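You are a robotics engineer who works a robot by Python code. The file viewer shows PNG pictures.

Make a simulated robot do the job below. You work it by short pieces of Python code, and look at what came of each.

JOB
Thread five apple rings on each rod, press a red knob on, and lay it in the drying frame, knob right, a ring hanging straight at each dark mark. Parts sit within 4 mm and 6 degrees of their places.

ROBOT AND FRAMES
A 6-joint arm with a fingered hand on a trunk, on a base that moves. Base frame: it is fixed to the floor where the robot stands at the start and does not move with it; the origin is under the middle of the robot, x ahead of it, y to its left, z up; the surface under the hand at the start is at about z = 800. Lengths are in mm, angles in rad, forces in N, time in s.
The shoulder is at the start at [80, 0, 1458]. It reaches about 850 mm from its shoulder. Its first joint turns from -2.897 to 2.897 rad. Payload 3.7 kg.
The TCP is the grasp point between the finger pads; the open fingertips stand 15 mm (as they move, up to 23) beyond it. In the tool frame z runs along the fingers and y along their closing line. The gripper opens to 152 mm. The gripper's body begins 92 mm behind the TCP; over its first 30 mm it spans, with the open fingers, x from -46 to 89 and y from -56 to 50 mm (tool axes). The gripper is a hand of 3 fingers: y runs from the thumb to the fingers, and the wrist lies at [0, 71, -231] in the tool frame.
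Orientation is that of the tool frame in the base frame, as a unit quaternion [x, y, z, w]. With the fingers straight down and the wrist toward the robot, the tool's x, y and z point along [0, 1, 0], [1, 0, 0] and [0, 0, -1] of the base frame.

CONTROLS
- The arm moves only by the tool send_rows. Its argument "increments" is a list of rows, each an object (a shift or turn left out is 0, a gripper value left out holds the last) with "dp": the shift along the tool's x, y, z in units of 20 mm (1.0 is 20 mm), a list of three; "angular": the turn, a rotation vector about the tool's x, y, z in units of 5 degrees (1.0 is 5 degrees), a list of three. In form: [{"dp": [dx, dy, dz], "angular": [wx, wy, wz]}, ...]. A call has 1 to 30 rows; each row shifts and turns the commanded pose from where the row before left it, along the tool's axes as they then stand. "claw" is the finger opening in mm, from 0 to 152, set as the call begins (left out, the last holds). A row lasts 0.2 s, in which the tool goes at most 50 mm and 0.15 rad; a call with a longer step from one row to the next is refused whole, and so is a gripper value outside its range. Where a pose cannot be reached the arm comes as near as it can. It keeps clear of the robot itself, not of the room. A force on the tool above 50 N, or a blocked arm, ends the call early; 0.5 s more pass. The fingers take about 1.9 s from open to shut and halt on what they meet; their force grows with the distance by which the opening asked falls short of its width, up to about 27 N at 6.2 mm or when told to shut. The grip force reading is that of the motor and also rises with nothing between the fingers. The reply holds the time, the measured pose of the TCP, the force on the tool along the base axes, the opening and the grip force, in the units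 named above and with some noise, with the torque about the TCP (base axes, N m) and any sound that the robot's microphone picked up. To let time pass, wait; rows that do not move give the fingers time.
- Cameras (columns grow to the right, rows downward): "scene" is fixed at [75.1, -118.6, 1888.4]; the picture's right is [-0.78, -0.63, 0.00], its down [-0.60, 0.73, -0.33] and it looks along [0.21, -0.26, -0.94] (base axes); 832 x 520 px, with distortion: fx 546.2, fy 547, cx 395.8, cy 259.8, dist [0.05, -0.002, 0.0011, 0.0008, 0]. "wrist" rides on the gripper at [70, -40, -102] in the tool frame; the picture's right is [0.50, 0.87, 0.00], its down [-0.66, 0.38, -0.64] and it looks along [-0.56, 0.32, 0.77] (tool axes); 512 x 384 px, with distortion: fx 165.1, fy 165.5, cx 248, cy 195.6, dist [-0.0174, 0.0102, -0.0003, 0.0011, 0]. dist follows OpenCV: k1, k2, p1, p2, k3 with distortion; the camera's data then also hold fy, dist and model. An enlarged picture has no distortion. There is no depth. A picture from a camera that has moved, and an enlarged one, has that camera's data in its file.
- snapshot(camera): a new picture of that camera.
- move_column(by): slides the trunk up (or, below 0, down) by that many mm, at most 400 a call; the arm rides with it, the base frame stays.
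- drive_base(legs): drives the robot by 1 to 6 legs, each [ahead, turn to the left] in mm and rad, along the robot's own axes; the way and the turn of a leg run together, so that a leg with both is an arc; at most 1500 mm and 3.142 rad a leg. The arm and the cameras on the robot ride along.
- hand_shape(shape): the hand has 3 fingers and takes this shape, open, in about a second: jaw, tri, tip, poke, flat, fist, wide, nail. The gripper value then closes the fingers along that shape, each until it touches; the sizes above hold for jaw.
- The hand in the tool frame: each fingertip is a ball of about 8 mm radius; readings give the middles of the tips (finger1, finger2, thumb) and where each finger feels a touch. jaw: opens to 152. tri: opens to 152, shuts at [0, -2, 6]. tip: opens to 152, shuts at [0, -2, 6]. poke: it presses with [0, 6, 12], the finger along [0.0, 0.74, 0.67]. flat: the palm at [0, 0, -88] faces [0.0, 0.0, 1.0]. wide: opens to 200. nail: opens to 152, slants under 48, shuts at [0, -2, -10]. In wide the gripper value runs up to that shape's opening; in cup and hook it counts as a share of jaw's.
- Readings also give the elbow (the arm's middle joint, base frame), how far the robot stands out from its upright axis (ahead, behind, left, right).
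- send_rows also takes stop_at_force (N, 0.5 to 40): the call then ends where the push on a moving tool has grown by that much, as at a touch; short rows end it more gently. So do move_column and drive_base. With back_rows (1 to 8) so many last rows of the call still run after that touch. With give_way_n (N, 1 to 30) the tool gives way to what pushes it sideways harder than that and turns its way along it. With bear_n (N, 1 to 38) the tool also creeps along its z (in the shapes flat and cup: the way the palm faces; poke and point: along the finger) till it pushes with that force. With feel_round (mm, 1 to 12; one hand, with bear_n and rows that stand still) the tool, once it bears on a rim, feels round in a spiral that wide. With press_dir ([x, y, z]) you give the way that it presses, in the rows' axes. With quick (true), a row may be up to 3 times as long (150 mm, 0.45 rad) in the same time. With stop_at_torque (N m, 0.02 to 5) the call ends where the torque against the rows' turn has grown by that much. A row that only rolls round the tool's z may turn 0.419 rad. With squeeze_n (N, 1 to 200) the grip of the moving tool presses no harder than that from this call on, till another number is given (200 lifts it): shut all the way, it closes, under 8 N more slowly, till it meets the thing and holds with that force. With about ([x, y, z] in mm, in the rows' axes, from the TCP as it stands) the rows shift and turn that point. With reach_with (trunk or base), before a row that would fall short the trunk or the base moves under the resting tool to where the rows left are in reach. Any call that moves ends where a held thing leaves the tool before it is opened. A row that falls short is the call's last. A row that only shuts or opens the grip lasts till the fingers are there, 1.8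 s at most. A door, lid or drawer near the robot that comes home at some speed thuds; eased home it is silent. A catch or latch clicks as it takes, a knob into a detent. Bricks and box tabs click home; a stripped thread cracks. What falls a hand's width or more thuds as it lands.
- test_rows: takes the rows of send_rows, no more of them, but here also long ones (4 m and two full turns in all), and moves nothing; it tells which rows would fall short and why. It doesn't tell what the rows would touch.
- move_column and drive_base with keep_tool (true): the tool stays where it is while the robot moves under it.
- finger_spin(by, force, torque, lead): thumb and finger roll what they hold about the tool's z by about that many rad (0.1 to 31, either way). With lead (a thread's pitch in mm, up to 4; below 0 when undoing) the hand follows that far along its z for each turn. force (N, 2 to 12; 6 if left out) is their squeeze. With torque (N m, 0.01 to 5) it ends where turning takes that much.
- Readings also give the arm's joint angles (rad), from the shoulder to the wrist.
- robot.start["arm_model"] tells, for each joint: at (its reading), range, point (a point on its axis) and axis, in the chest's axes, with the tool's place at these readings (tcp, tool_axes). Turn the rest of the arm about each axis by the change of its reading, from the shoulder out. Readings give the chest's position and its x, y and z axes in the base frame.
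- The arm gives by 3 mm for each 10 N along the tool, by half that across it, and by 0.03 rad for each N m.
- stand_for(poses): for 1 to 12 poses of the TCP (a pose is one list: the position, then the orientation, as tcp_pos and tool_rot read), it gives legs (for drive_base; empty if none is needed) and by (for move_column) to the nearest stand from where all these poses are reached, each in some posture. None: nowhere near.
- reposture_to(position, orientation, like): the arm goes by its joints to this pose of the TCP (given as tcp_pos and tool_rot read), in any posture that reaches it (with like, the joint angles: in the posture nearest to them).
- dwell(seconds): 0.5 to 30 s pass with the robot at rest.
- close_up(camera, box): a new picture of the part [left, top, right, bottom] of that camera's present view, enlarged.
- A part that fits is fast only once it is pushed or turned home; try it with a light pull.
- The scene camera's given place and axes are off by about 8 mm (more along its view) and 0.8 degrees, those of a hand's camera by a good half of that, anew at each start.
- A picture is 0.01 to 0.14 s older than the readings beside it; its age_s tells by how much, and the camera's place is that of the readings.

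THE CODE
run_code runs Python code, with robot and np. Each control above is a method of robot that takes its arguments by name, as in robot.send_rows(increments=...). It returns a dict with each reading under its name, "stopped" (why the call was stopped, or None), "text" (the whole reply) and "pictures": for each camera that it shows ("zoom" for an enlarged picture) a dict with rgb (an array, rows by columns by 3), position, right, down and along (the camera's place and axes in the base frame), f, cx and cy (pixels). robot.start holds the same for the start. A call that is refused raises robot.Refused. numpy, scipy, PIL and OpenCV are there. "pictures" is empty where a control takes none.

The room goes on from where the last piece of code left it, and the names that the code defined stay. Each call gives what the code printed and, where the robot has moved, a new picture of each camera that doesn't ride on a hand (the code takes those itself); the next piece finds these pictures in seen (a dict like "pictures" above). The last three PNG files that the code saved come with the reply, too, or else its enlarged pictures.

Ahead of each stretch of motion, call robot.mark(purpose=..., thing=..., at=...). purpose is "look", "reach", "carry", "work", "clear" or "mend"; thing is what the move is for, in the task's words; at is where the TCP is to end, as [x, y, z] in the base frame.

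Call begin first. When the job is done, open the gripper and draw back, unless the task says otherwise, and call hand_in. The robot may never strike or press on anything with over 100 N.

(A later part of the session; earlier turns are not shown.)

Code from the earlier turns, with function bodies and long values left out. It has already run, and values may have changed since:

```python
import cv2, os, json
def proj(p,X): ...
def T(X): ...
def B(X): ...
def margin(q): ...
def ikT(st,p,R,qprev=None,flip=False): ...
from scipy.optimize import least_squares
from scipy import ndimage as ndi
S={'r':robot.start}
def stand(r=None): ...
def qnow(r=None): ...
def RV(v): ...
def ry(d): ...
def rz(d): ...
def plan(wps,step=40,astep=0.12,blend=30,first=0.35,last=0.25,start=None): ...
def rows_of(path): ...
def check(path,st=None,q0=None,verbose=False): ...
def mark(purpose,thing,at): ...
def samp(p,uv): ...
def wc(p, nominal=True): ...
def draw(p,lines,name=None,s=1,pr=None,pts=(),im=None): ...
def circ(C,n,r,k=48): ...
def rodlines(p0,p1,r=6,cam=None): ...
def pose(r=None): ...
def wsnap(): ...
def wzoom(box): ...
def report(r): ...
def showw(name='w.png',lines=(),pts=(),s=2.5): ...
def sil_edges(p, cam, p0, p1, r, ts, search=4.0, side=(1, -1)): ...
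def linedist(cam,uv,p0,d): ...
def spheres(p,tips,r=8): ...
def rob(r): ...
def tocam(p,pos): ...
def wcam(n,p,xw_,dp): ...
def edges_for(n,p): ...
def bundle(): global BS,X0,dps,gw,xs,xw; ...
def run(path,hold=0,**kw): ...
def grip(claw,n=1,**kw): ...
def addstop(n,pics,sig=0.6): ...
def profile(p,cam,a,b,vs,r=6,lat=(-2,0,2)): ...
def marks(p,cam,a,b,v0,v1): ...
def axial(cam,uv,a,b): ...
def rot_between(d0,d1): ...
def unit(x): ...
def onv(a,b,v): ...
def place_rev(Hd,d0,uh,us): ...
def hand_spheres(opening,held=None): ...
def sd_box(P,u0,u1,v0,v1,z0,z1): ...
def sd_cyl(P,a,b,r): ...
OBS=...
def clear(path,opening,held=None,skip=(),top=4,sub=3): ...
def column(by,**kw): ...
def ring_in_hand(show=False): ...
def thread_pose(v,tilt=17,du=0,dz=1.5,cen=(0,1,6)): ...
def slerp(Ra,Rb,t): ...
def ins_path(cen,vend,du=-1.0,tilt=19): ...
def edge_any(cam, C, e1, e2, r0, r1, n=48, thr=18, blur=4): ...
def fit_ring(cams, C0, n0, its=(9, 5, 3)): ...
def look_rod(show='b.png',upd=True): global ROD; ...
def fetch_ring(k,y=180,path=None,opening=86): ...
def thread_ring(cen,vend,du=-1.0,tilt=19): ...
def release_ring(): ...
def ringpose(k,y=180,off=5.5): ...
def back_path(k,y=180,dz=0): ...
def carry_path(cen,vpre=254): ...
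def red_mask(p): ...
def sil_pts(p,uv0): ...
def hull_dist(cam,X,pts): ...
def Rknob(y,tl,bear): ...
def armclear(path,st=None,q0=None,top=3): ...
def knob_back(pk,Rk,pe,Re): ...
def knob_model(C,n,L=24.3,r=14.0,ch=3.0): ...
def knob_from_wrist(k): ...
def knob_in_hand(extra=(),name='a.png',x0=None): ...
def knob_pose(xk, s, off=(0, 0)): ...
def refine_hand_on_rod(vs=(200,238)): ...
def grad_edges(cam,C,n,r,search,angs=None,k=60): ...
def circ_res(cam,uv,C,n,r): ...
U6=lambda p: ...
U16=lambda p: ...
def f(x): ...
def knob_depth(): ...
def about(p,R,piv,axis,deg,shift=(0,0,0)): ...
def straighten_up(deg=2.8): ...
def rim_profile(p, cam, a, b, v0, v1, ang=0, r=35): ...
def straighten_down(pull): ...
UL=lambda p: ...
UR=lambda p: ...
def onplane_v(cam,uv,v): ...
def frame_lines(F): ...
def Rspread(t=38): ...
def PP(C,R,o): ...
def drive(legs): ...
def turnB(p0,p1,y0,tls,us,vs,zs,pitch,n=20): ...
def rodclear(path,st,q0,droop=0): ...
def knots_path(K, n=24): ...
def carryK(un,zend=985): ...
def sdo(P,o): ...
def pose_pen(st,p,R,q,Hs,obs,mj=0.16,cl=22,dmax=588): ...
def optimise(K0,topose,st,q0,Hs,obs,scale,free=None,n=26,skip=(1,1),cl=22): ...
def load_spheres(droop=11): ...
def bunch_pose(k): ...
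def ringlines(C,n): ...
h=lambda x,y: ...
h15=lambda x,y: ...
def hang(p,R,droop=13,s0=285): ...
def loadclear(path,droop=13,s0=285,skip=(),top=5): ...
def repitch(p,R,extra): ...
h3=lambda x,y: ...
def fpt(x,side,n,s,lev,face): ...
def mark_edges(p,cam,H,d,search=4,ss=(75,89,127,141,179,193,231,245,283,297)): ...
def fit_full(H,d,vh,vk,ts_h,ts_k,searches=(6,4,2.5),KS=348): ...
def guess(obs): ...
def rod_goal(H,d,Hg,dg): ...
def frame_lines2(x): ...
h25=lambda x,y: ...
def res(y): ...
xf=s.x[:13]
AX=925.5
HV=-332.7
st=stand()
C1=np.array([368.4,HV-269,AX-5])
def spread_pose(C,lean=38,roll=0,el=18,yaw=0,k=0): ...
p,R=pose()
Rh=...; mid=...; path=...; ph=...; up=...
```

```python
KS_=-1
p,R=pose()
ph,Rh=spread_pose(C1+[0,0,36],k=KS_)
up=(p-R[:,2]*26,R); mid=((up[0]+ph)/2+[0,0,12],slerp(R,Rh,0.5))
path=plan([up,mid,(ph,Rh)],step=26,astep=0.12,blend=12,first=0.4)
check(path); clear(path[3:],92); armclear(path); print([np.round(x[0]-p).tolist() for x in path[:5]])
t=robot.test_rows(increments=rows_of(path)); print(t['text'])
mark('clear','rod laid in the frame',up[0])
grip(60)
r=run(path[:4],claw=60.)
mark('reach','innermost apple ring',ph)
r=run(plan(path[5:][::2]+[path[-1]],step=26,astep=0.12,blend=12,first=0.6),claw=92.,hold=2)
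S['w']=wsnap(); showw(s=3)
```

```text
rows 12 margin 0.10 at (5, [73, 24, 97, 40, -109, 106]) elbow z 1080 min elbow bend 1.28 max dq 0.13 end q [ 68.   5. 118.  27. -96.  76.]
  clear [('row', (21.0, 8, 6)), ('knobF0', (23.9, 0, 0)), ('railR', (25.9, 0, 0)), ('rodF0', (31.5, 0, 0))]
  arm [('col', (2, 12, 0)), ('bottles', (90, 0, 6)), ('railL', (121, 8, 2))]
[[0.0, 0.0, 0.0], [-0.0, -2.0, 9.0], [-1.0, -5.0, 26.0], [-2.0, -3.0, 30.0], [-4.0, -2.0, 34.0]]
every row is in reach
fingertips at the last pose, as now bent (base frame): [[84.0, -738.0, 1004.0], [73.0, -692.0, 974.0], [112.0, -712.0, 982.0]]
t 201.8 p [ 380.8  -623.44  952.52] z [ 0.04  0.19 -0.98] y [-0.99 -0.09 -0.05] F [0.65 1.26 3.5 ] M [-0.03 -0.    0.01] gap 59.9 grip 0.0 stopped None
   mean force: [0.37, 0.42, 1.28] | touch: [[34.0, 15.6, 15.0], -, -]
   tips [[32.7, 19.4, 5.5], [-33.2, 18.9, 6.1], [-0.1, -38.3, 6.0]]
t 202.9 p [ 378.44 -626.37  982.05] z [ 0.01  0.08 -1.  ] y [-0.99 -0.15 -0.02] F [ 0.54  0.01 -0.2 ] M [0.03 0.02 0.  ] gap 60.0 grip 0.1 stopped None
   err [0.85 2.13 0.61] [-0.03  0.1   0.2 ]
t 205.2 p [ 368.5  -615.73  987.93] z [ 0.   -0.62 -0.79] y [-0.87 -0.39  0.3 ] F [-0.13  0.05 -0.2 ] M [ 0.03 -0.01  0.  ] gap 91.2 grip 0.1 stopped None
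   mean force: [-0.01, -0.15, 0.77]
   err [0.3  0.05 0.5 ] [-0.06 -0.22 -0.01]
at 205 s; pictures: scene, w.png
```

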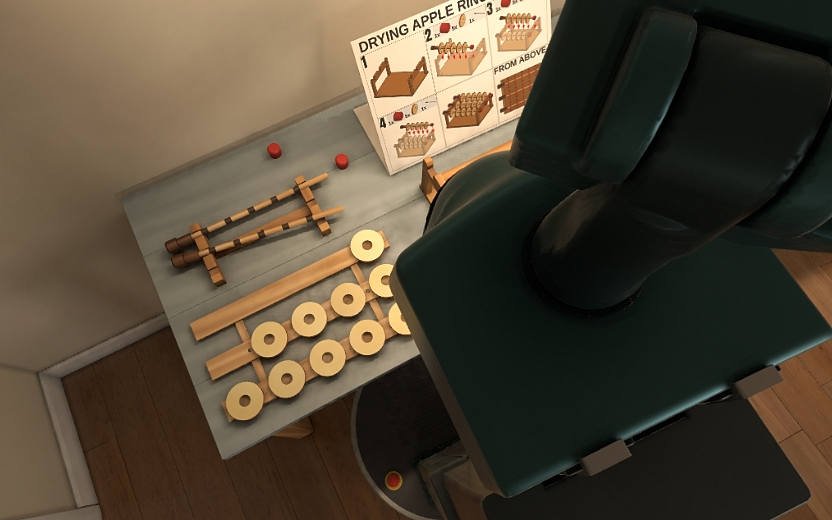

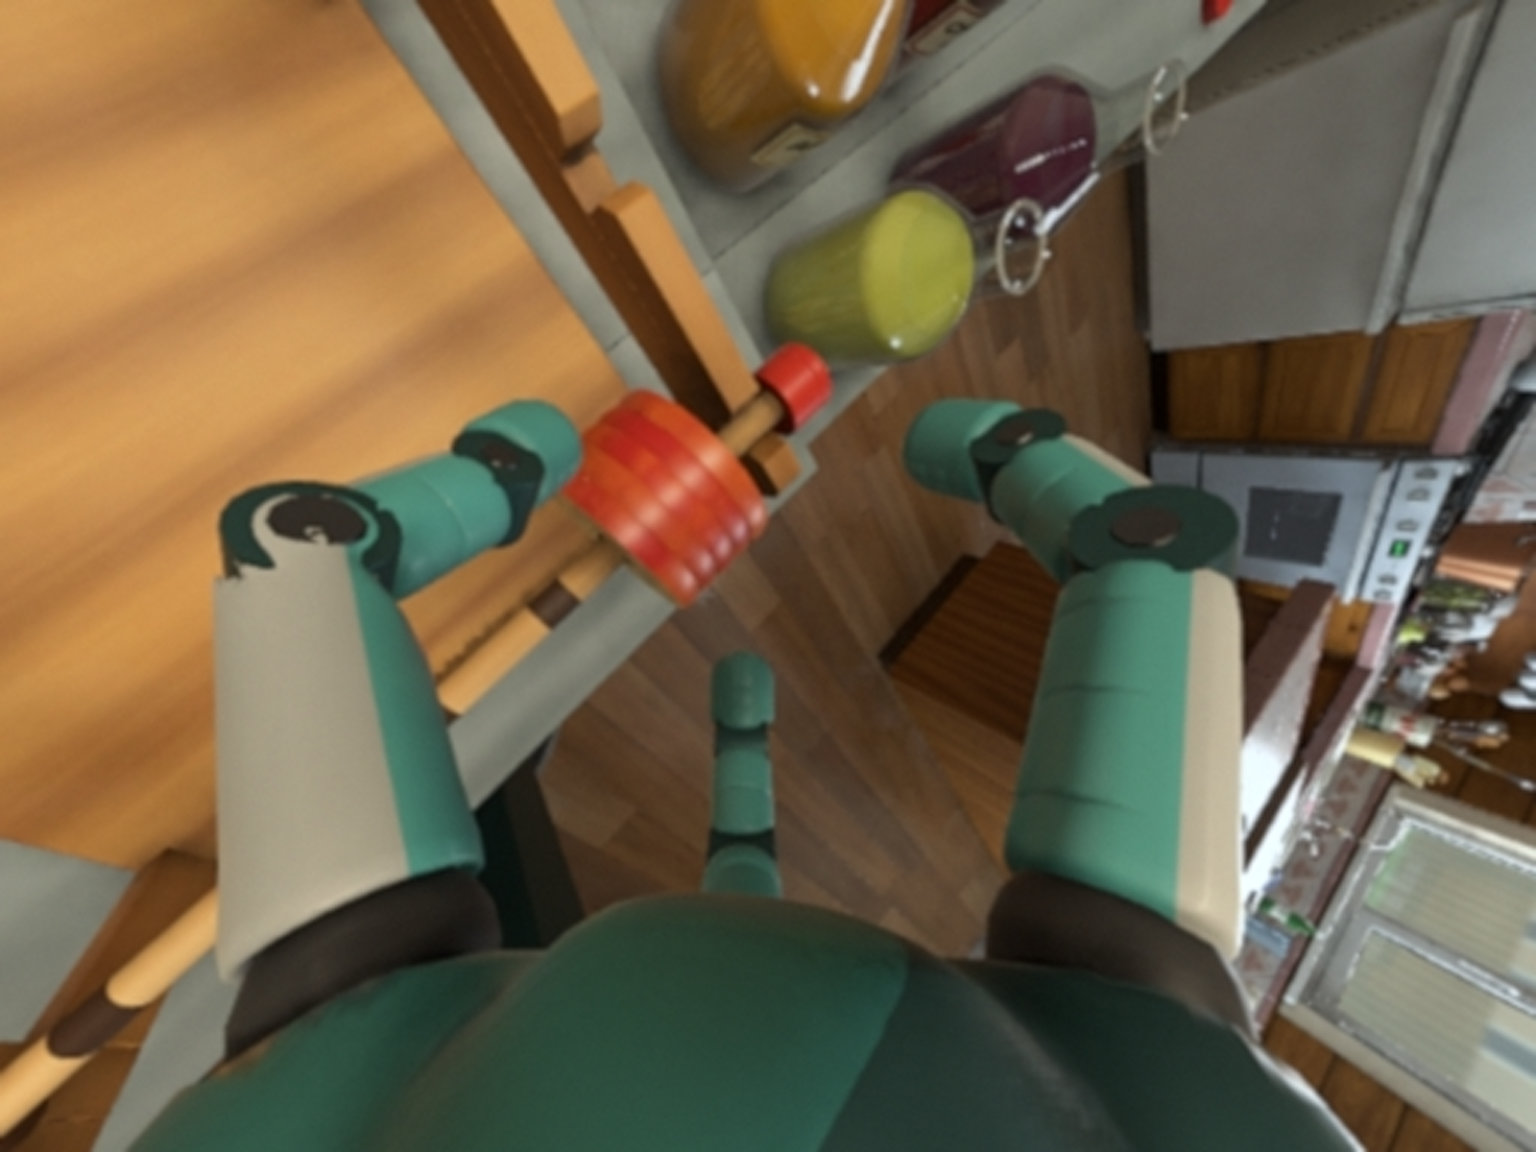

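```python
wa=wzoom([140,105,300,240]); ca=wc(wa)
Hn=np.array([368.6,HV,AX]); dn=np.array([-0.001,-1,0])
L=frame_lines2(xf)+rodlines(Hn+dn*54,Hn+dn*349,6,ca)+[circ(Hn+dn*s_,dn,r_) for s_,r_ in ((231,6),(245,6),(349,14),(370,14))]+[circ(Hn+dn*s_-[0,0,5],dn,35) for s_ in (265,310)]
draw(wa,L,'a.png',3); draw(wa,[],'b.png',3)
```

```text
at 205 s; pictures: a.png, b.png
```

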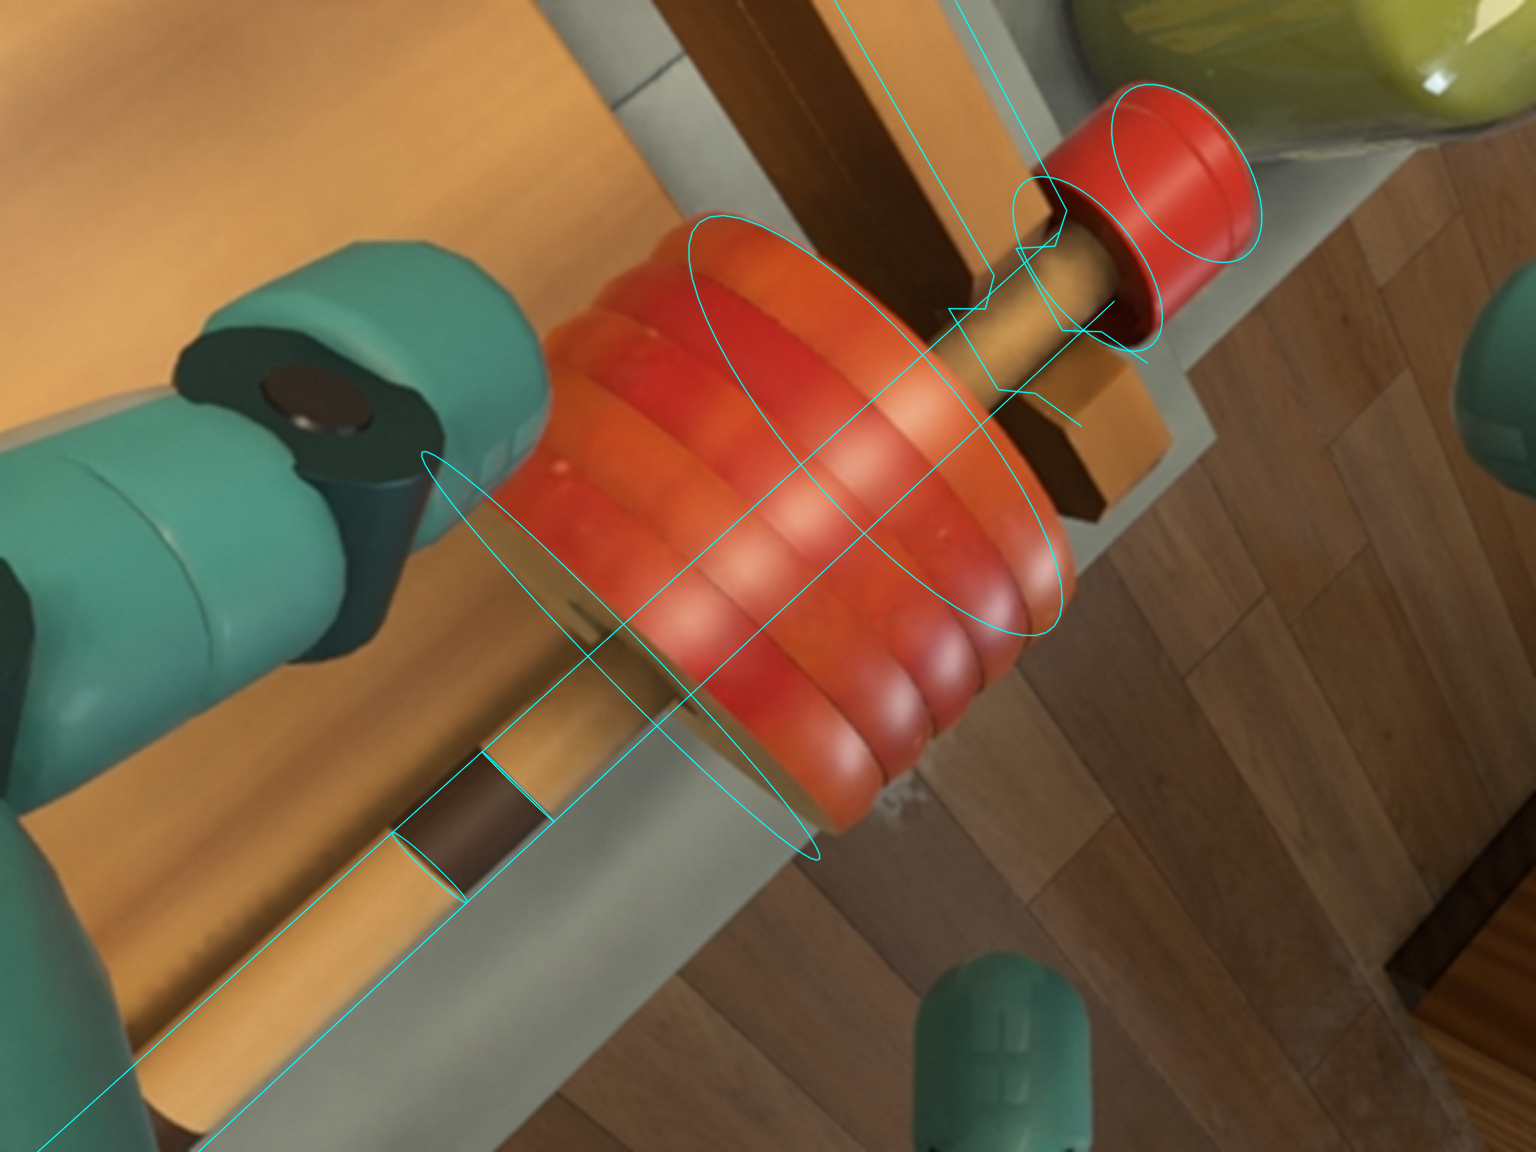

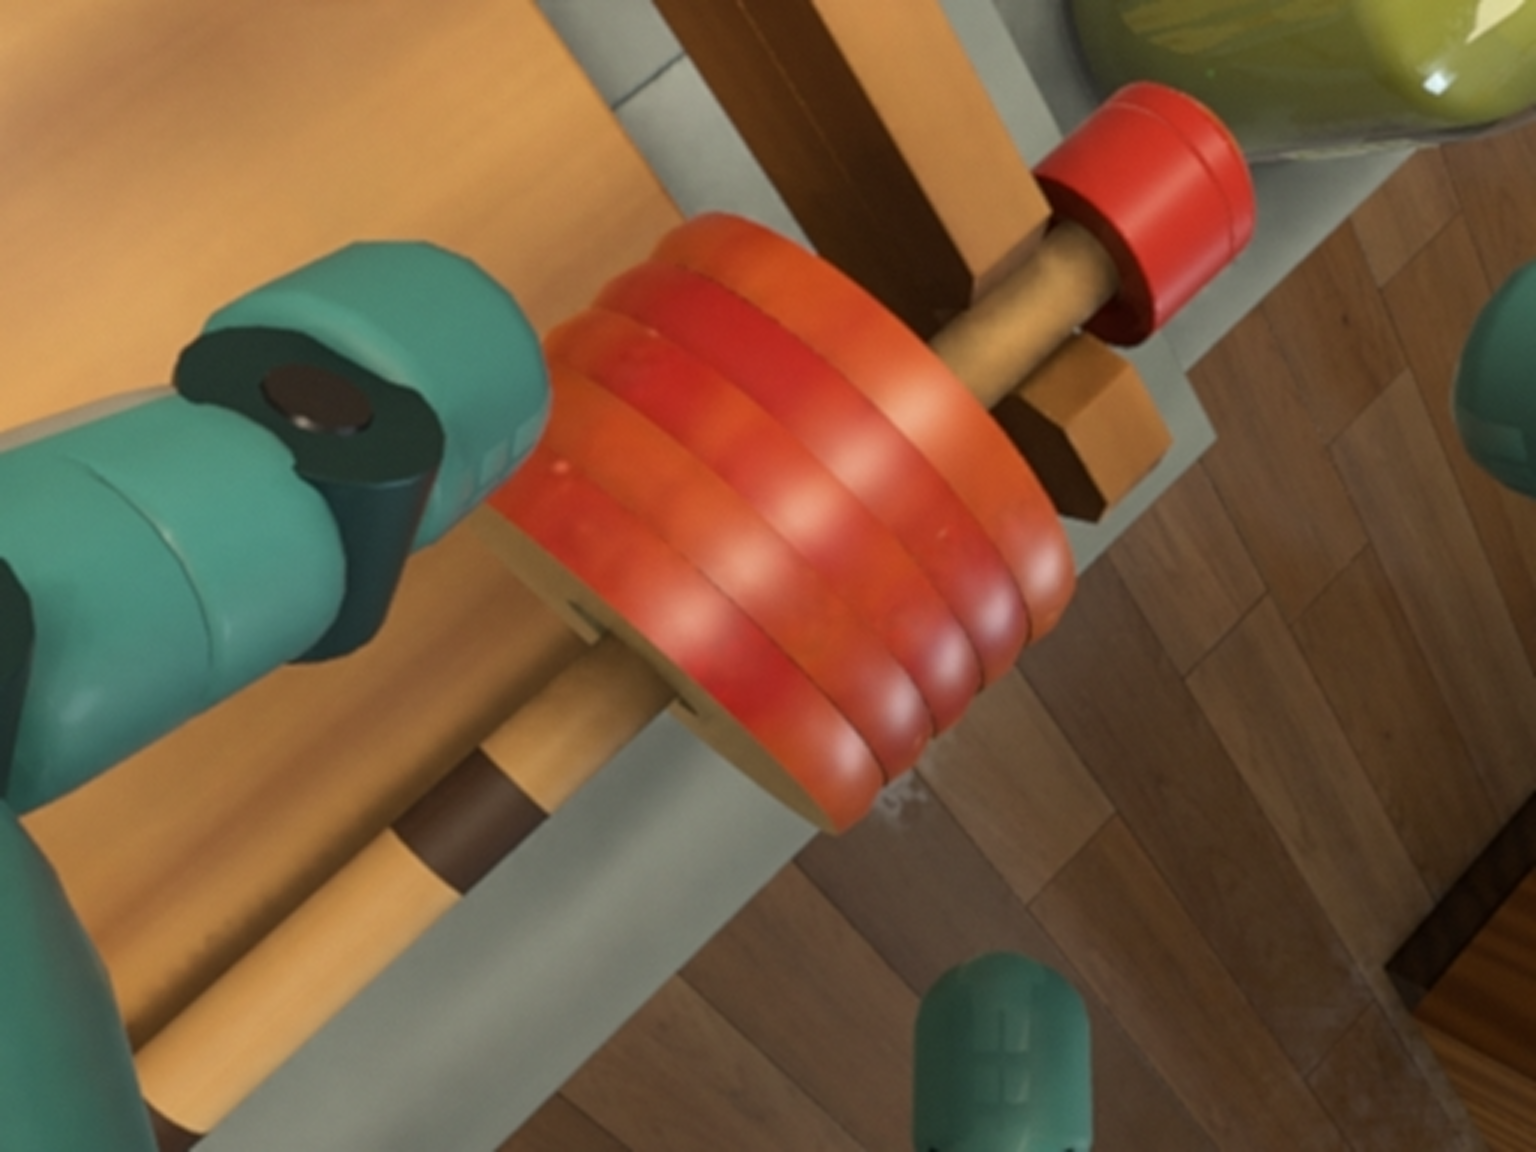

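```python
def teal_mask(p):
    g=p['rgb'].astype(float)+1; t=(g[...,1]>1.25*g[...,0])&(g[...,2]>1.1*g[...,0]); return cv2.dilate(t.astype(np.uint8),np.ones((9,9),np.uint8))>0
def ring_geom(x):
    n=unit([np.tan(np.radians(x[3])),1,np.tan(np.radians(x[4]))]); e1=unit(np.cross(n,[0,0,1])); return np.array(x[:3]),n,e1,np.cross(e1,n)
def ring_pts(x,idx):
    C,n,e1,e2=ring_geom(x); s_,a=idx[:,0],idx[:,1]
    return C+np.outer(s_*4.5,n)+34.5*(np.outer(np.cos(a),e1)+np.outer(np.sin(a),e2))
def fit_hung(p,cam,C0,yaw=0,lean=0,ws=(4,2.5,1.5),sides=(1,-1),sig=(1.5,6,1.0,8,5),quiet=False,upper=False):
    x0=np.r_[C0,yaw,lean].astype(float); x=x0.copy(); o=T(cam['position']); tm=teal_mask(p); Hh,W_=tm.shape
    for w in ws:
        C,n,e1,e2=ring_geom(x); idx=[]
        for s_ in sides:
            for a in np.radians(np.arange(0,360,4.)):
                e=np.cos(a)*e1+np.sin(a)*e2; X=C+s_*4.5*n+34.5*e; to=unit(o-X)
                if to@e>0.05 or (not upper and s_*to@n>0.06): idx.append((s_,a))
        idx=np.array(idx); X=ring_pts(x,idx); uv=proj(cam,B(X)); t=proj(cam,B(ring_pts(x,idx+[0,0.01])))-uv; t/=np.linalg.norm(t,axis=1)[:,None]; N=np.c_[-t[:,1],t[:,0]]
        dep=(B(X)-cam['position'])@cam['along']; pxmm=cam['f']/np.maximum(dep,10); E=[];I=[];NN=[];SC=[]
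        for i in range(len(idx)):
            L=w*pxmm[i]; tt=np.linspace(-L,L,41); q=uv[i]+np.outer(tt,N[i])
            if dep[i]<20 or (q<1).any() or (q[:,0]>W_-2).any() or (q[:,1]>Hh-2).any() or tm[q[:,1].astype(int),q[:,0].astype(int)].any(): continue
            c=samp(p,q)+2; red=np.clip(c[:,1]/c[:,0],0.3,0.75)
            if red.min()>0.56: continue
            g=np.abs(ndi.gaussian_filter1d(red,1.5,order=1,mode='nearest')); j=np.argmax(g)
            if 1<j<39 and red.max()-red.min()>0.1: E.append(q[j]); I.append(idx[i]); NN.append(N[i]); SC.append(pxmm[i])
        if len(E)<8: print('  too few edges'); return x
        E,I,NN,SC=map(np.array,(E,I,NN,SC))
        f=lambda y:np.r_[((proj(cam,B(ring_pts(y,I)))-E)*NN).sum(1)/SC/0.35,(y-x0)/sig*1.5]
        s=least_squares(f,x,loss='cauchy'); x=s.x
    if not quiet: print('  ring',x[:3].round(1),'yaw',x[3].round(1),'lean',x[4].round(1),'n',len(E),'inl',np.mean(np.abs(s.fun)<1.5).round(2))
    return x
def hung_lines(x):
    C,n,_,_=ring_geom(x); return [circ(C+s_*4.5*n,n,34.5) for s_ in (1,-1)]
def rod_shift(p,cam,H,d,ts,ss,zs=0.6):
    H=np.array(H,float); H0=H.copy(); o=T(cam['position']); tm=teal_mask(p)
    for se in (4,2.5):
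        E=sil_edges(p,cam,H,H+d*100,6,ts,min(se,2.5)); E=E[~tm[E[:,1].astype(int),E[:,0].astype(int)]] if len(E) else E
        Mk=mark_edges(p,cam,H,d,se,ss)
        def f(y):
            mm=[]
            for s_,a,uv in Mk:
                C=y+d*s_; w=unit((o-C)-((o-C)@d)*d); X=C+6*(RV(d*np.radians(a))@w); u2=proj(cam,B(np.array([X,X+d]))); t=u2[1]-u2[0]; mm.append((uv-u2[0])@t/(t@t)/0.2)
            return np.r_[(linedist(cam,E,y,d)-6)/0.25 if len(E) else [],mm,(y-H0)/[2,4,zs]*2]
        s=least_squares(f,H,loss='cauchy'); H=s.x
    print('  rod end',H.round(1),'n',len(E),len(Mk),'inl',np.mean(np.abs(s.fun)<1.5).round(2)); return H
Hc=rod_shift(wa,ca,Hn,dn,np.r_[196:228:3,248:260:3,325:345:3],(179,193,231,245))
x1=fit_hung(wa,ca,Hc+dn*271-[0,0,5],sides=(1,)); x5=fit_hung(wa,ca,Hc+dn*307-[0,0,5],sides=(-1,),upper=True)
print('s',Hc[1]-x1[1],Hc[1]-x5[1])
draw(wa,hung_lines(x1)+hung_lines(x5)+rodlines(Hc+dn*54,Hc+dn*349,6,ca)+[circ(Hc+dn*s_,dn,r_) for s_,r_ in ((231,6),(245,6),(349,14),(370,14))],'a.png',3)
```

```text
rod end [ 368.5 -332.9  922.8] n 44 12 inl 0.81
  ring [ 368.1 -604.3  917.8] yaw -4.4 lean -0.3 n 29 inl 1.0
  ring [ 369.7 -639.2  922.6] yaw -4.3 lean 1.8 n 35 inl 0.88
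s 271.45106086356503 306.36501179431997
at 205 s; pictures: a.png
```

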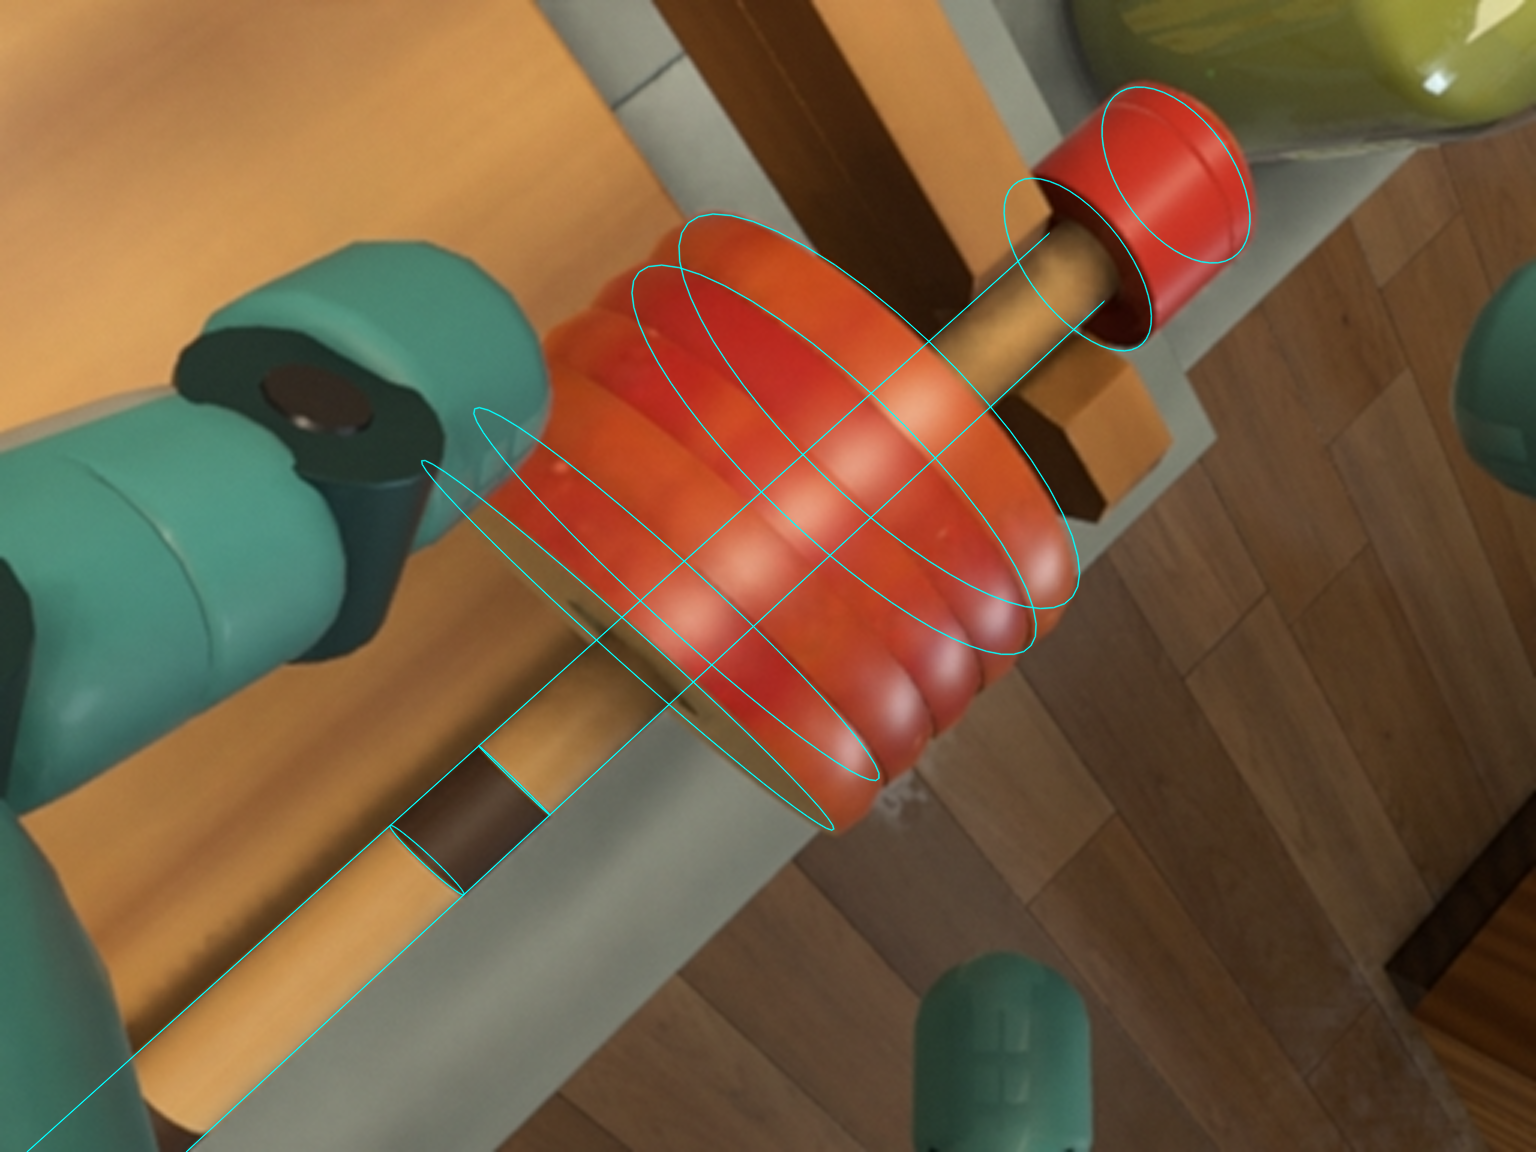

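```python
AX=925.0
Cg=np.array([368.4,-604.0,AX-5])
g=spread_pose(Cg,yaw=4.4,k=KS_)
path=plan([g],step=16,first=0.5,last=0.3); check(path); clear(path,92)
mark('reach','innermost apple ring',g[0])
r=run(path,stop_at_force=5)
r=grip(70,squeeze_n=4); print(r['touch'])
S['w']=wsnap(); showw(s=3)
```

```text
rows 5 margin 0.34 at (1, [69, 4, 117, 28, -96, 75]) elbow z 1076 min elbow bend 1.95 max dq 0.04 end q [ 70.   3. 112.  30. -92.  68.]
  clear [('row', (2.8, 4, 12)), ('rodF0', (31.1, 4, 12)), ('railR', (34.3, 4, 0)), ('knobF0', (34.6, 4, 0))]
t 207.1 p [ 369.33 -617.65  951.49] z [ 0.05 -0.61 -0.79] y [-0.84 -0.46  0.31] F [-0.07 -0.35 -0.1 ] M [-0.03  0.01 -0.01] gap 91.2 grip 0.1 stopped None
   err [-0.42  1.01  0.68] [ 0.04 -0.13 -0.14]
t 208.3 p [ 369.21 -617.44  951.69] z [ 0.05 -0.61 -0.79] y [-0.84 -0.46  0.31] F [ 0.13 -0.05  0.3 ] M [ 0.   -0.03 -0.01] gap 71.8 grip 4.0 stopped None
   mean force: [-0.22, -0.06, 0.14] | touch: [-, [-36.1, 17.0, 7.1], [-4.2, -40.2, 7.3]]
   tips [[33.5, 19.2, 5.9], [-38.5, 22.7, 4.9], [-0.2, -45.3, 6.6]]
[None, [-36.1, 17.0, 7.1], [-4.2, -40.2, 7.3]]
at 208 s; pictures: scene, w.png
```

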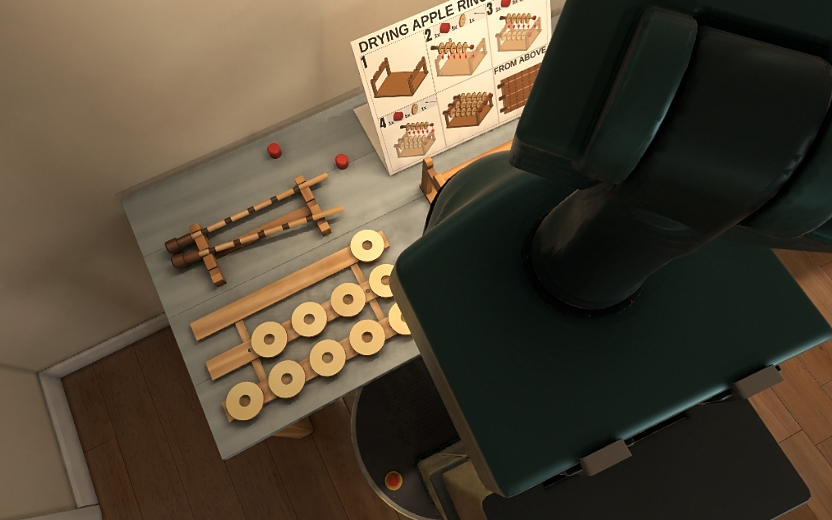

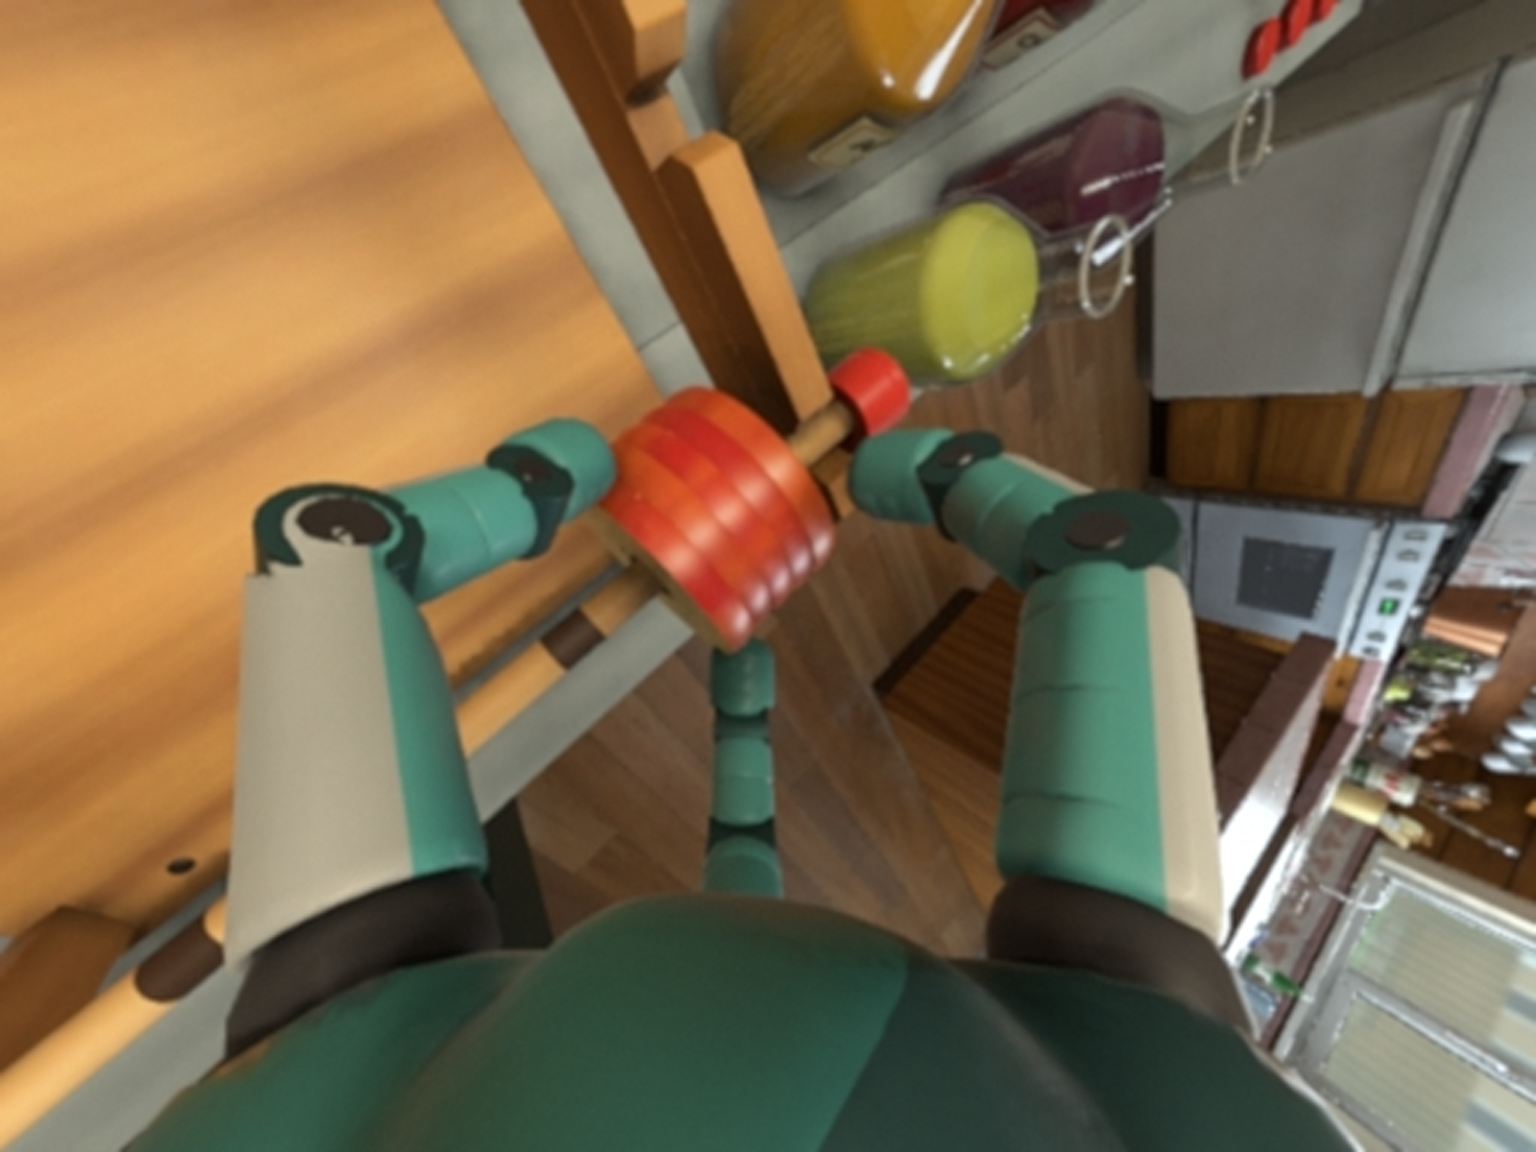

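```python
def held_look(C,yaw,sides=(1,-1),ts=None,ss=None,name='a.png',Hp=None):
    w_=wzoom([150,125,290,250]); c_=wc(w_); Hp=np.array([368.5,HV,AX]) if Hp is None else Hp
    s0=Hp[1]-C[1]; ts=np.arange(max(58,s0-90),s0-14,3.) if ts is None else ts
    ss=[s_ for s_ in (75,89,127,141,179,193,231,245,283,297) if s0-100<s_<s0-12] if ss is None else ss
    Hc=rod_shift(w_,c_,Hp,dn,ts,ss,zs=0.15)
    x=fit_hung(w_,c_,C,yaw=yaw,sides=sides)
    draw(w_,hung_lines(x)+rodlines(Hc+dn*54,Hc+dn*349,6,c_)+[circ(Hc+dn*s_,dn,6) for s_ in (75,89,127,141,179,193,231,245,283,297)],name,2.5)
    return Hc,x
Hc,x=held_look(Cg,-4.4,sides=(1,))
p,R=pose(); C,n,_,_=ring_geom(x); RH=(R.T@(C-p),R.T@n); print(RH)
def ring_goal(C,n,Cg,ng=(0,1,0)):
    p,R=pose(); Q=rot_between(n,unit(ng)); return np.array(Cg)+Q@(p-C),Q@R
Cc=np.array([368.4,C[1],AX-5]); nn=unit([n[0],n[1],0])
g1=(p+[0,5,3.5],R); g2=ring_goal(Cc,nn,[368.5,Hc[1]-82,AX-1.2])
path=plan([g1,(g2[0]+[0,-150,0],g2[1]),g2],step=30,blend=3,first=0.15,last=0.2)
check(path); clear(path,74,skip=('row',)); armclear(path); print(robot.test_rows(increments=rows_of(path))['text'])
```

```text
rod end [ 369.6 -333.2  925. ] n 36 10 inl 1.0
  ring [ 368.3 -605.1  920.1] yaw -4.8 lean -0.8 n 26 inl 1.0
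(array([-25.32, -14.51,  17.36]), array([-0.7 , -0.39, -0.6 ]))
rows 10 margin 0.16 at (10, [42, -26, 138, 14, -78, 95]) elbow z 1072 min elbow bend 1.95 max dq 0.09 end q [ 42. -26. 138.  14. -78.  95.]
  clear [('railL', (13.0, 9, 14)), ('rodF0', (24.0, 0, 12)), ('hF0', (28.0, 9, 6)), ('railR', (29.7, 0, 0))]
  arm [('col', (-90, 10, 2)), ('railL', (121, 0, 3)), ('hF0', (129, 0, 3))]
would fall short: row 10 (row 10: the arm would meet the robot's body; short by 5.0 mm and 0.0 rad; no clear posture reaches the last pose from here; it does with the base 100.0 mm ahead and 0.0 to the left; it does with the tool turned by [0.052, -0.209, 0.14] rad about the base axes; with reach_with the robot looks for a place from which the rows are in reach)
fingertips at the last pose, as now bent (base frame): [[155.0, -569.0, 975.0], [138.0, -510.0, 937.0], [210.0, -542.0, 937.0]]
at 208 s; pictures: scene, a.png
```

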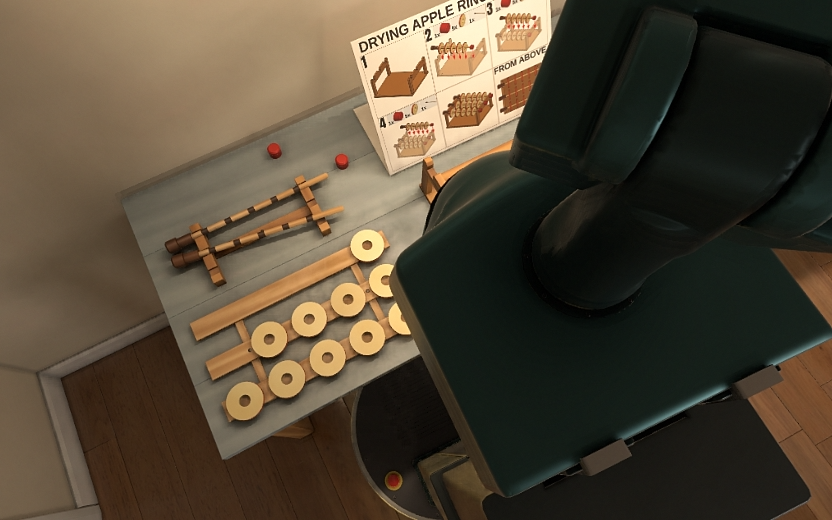

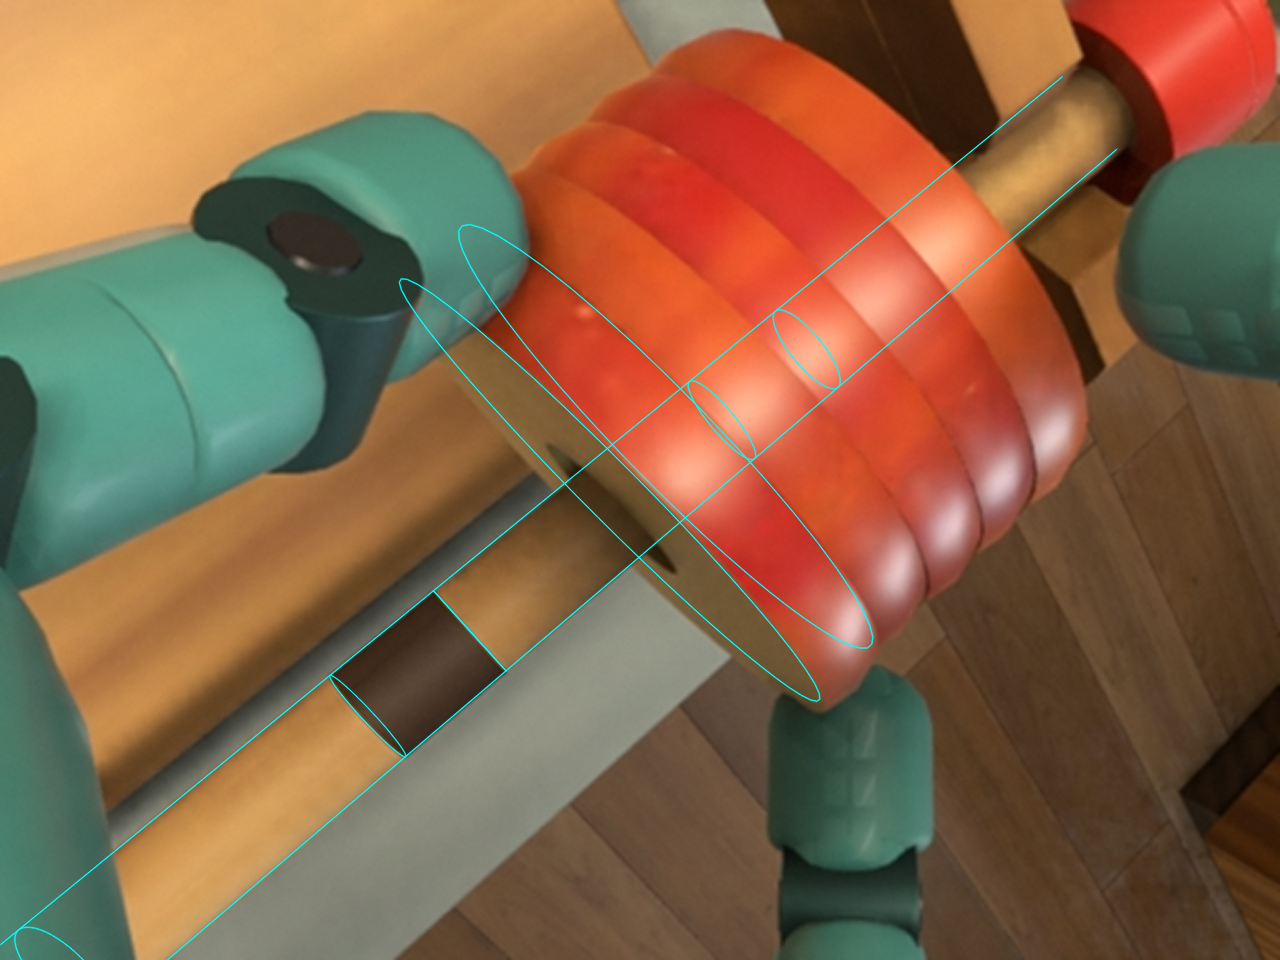

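```python
def fit_hung(p,cam,C0,yaw=0,lean=0,ws=(4,2.5,1.5),sides=(1,-1),sig=(1.5,6,1.0,8,6),quiet=False,upper=False):
    x0=np.r_[C0,yaw,lean].astype(float); x=x0.copy(); o=T(cam['position']); tm=teal_mask(p); Hh,W_=tm.shape
    for w in ws:
        C,n,e1,e2=ring_geom(x); idx=[];low=[]
        for s_ in sides:
            for a in np.radians(np.arange(0,360,4.)):
                e=np.cos(a)*e1+np.sin(a)*e2; X=C+s_*4.5*n+34.5*e; to=unit(o-X)
                if to@e>0.05 or (not upper and s_*to@n>0.04): idx.append((s_,a)); low.append(to@e<=0.0)
        idx=np.array(idx); X=ring_pts(x,idx); uv=proj(cam,B(X)); t=proj(cam,B(ring_pts(x,idx+[0,0.01])))-uv; t/=np.linalg.norm(t,axis=1)[:,None]; N=np.c_[-t[:,1],t[:,0]]
        dep=(B(X)-cam['position'])@cam['along']; pxmm=cam['f']/np.maximum(dep,10); E=[];I=[];NN=[];SC=[]
        for i in range(len(idx)):
            L=w*pxmm[i]; tt=np.linspace(-L,L,41); q=uv[i]+np.outer(tt,N[i])
            if dep[i]<20 or (q<1).any() or (q[:,0]>W_-2).any() or (q[:,1]>Hh-2).any() or tm[q[:,1].astype(int),q[:,0].astype(int)].any(): continue
            c=samp(p,q)+2; red=np.clip(c[:,1]/c[:,0],0.3,0.75)
            if low[i]:
                g=np.linalg.norm(ndi.gaussian_filter1d(np.log(c),1.5,axis=0,order=1,mode='nearest'),axis=1)*(ndi.minimum_filter1d(red,7)>0.58); j=np.argmax(g); ok=g[j]>0.012
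            else:
                g=np.abs(ndi.gaussian_filter1d(red,1.5,order=1,mode='nearest')); j=np.argmax(g); ok=red.min()<0.56 and red.max()-red.min()>0.1
            if 1<j<39 and ok: E.append(q[j]); I.append(idx[i]); NN.append(N[i]); SC.append(pxmm[i])
        if len(E)<8: print('  too few edges'); return x
        E,I,NN,SC=map(np.array,(E,I,NN,SC))
        f=lambda y:np.r_[((proj(cam,B(ring_pts(y,I)))-E)*NN).sum(1)/SC/0.35,(y-x0)/sig*1.5]
        s=least_squares(f,x,loss='cauchy'); x=s.x
    if not quiet: print('  ring',x[:3].round(1),'yaw',x[3].round(1),'lean',x[4].round(1),'n',len(E),'inl',np.mean(np.abs(s.fun)<1.5).round(2))
    return x
Hc,x=held_look(Cg,-4.4,sides=(1,))
for roll in (5,10,15):
    Cg_=np.array([368.5,Hc[1]-82,AX-1.2]); Q=ry(roll); g3=(Cg_+Q@(g2[0]-Cg_),Q@g2[1])
    for dz in (0,36):
        t=robot.test_rows(increments=rows_of([pose(),g1,(g3[0]+[0,0,dz],g3[1])]))['text']; print(roll,dz,t[:120].split('\n')[0])
```

```text
rod end [ 369.6 -333.2  925. ] n 36 10 inl 1.0
  ring [ 367.9 -604.3  920.2] yaw -4.3 lean 0.7 n 57 inl 0.92
5 0 every row is in reach
5 36 every row is in reach
10 0 every row is in reach
10 36 every row is in reach
15 0 every row is in reach
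15 36 every row is in reach
at 208 s; pictures: scene, a.png
```

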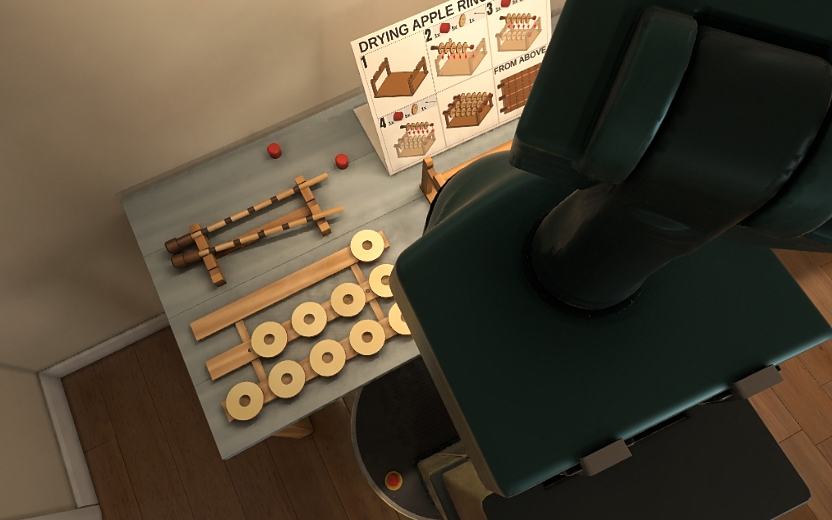

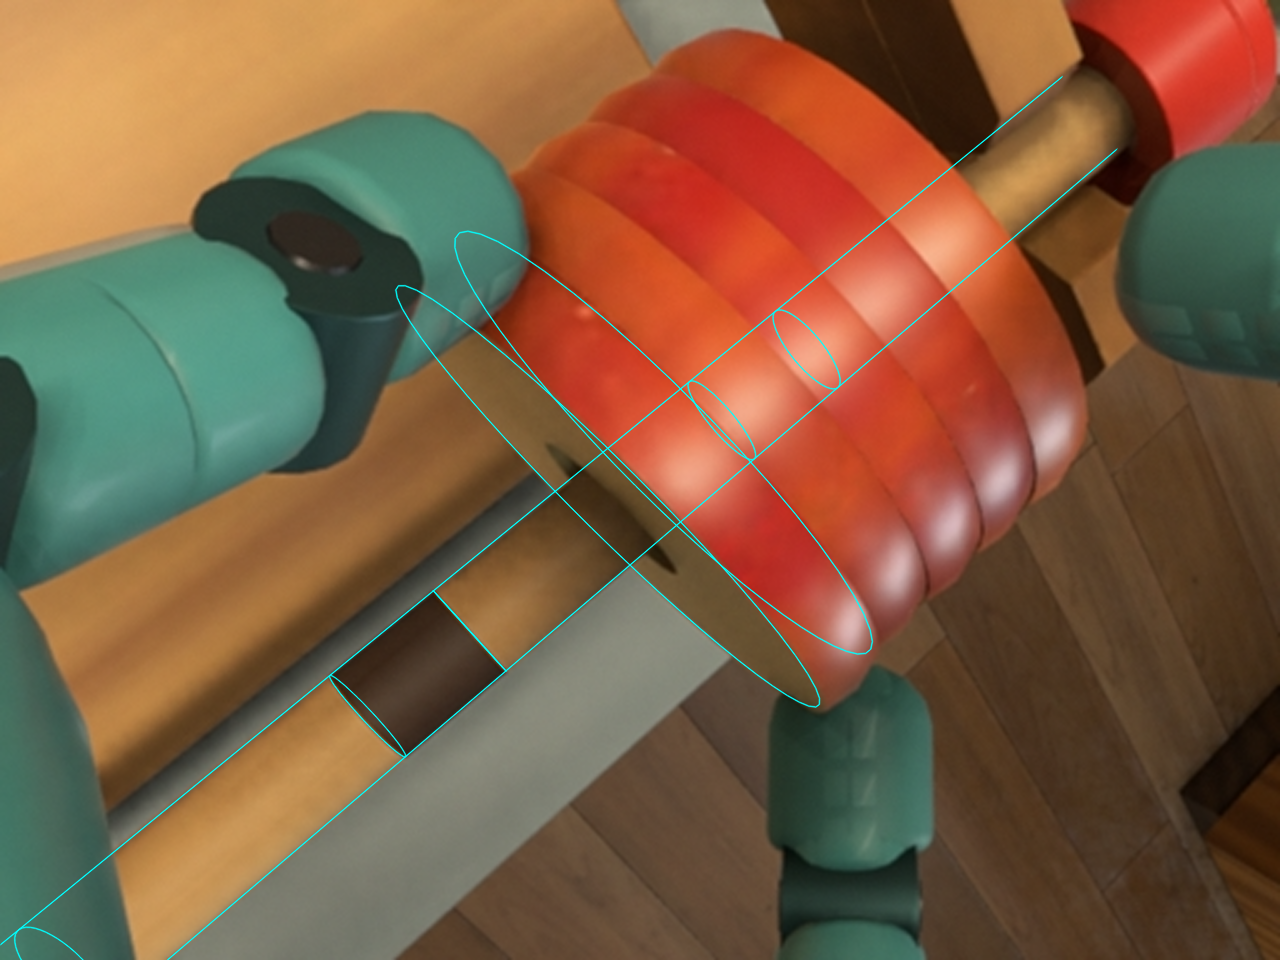

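```python
def slide_path(x,Cg,roll=0,step=30):
    p,R=pose(); C,n,_,_=ring_geom(x); n=unit([n[0],n[1],0]); Q=rot_between(n,np.array([0,1.,0])); rel=p-C
    Cg=np.array(Cg,float); L=Cg[1]-C[1]; wps=[]
    for t in (0.0,0.12,0.3,0.5,0.75,1.0):
        dv=min(4,L*0.3)+(L-min(4,L*0.3))*t; a=min(1,max(0,(dv-4)/max(min(L-4,45),1)))
        Qt=ry(roll*t)@slerp(np.eye(3),Q,a); Ct=np.array([C[0]+(Cg[0]-C[0])*t,C[1]+dv,Cg[2]]); wps.append((Ct+Qt@rel,Qt@R))
    return plan(wps,step=step,blend=3,first=0.15,last=0.2)
p,R=pose(); C,n,_,_=ring_geom(x); RH=(R.T@(C-p),R.T@n)
x[0]=368.4
path=slide_path(x,[368.5,Hc[1]-82,AX-1.2],roll=6)
check(path); clear(path,74,skip=('row',)); print(robot.test_rows(increments=rows_of(path))['text'][:60])
mark('carry','apple ring to the first dark mark',path[-1][0])
r=run(path,hold=2)
print(r['fingertips'])
S['w']=wsnap(); showw(s=3)
p,R=pose(); C=p+R@RH[0]
Hc,x=held_look(C,0,ts=np.r_[100:125:3,144:177:3],ss=(127,141,179,193))
print('s',Hc[1]-x[1])
```

```text
rows 10 margin 0.18 at (10, [36, -22, 137, 7, -84, 100]) elbow z 1072 min elbow bend 1.95 max dq 0.10 end q [ 36. -22. 137.   7. -84. 100.]
  clear [('railL', (8.4, 9, 14)), ('rodF0', (24.0, 0, 12)), ('hF0', (28.6, 9, 6)), ('railR', (29.7, 0, 0))]
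every row is in reach
fingertips at the last pose, as now be
t 210.8 p [ 371.83 -429.14  955.08] z [-0.08 -0.62 -0.78] y [-0.83 -0.39  0.4 ] F [ 0.07 -0.41  0.9 ] M [ 0.01 -0.02  0.  ] gap 71.5 grip 4.5 stopped None
   mean force: [0.0, -0.15, -0.54] | touch: [-, [-37.3, 16.9, 7.1], [-3.2, -39.8, 7.6]]
   err [ 0.61 -2.19 -0.18] [-0.28 -0.09  0.03]
[[33.5, 19.2, 5.9], [-38.5, 22.7, 4.9], [-0.2, -45.3, 6.6]]
  rod end [ 368.6 -332.3  925. ] n 38 11 inl 0.98
  ring [ 369.4 -415.8  927.9] yaw -0.1 lean 0.1 n 71 inl 0.92
s 83.52069776337873
at 211 s; pictures: scene, w.png, a.png
```

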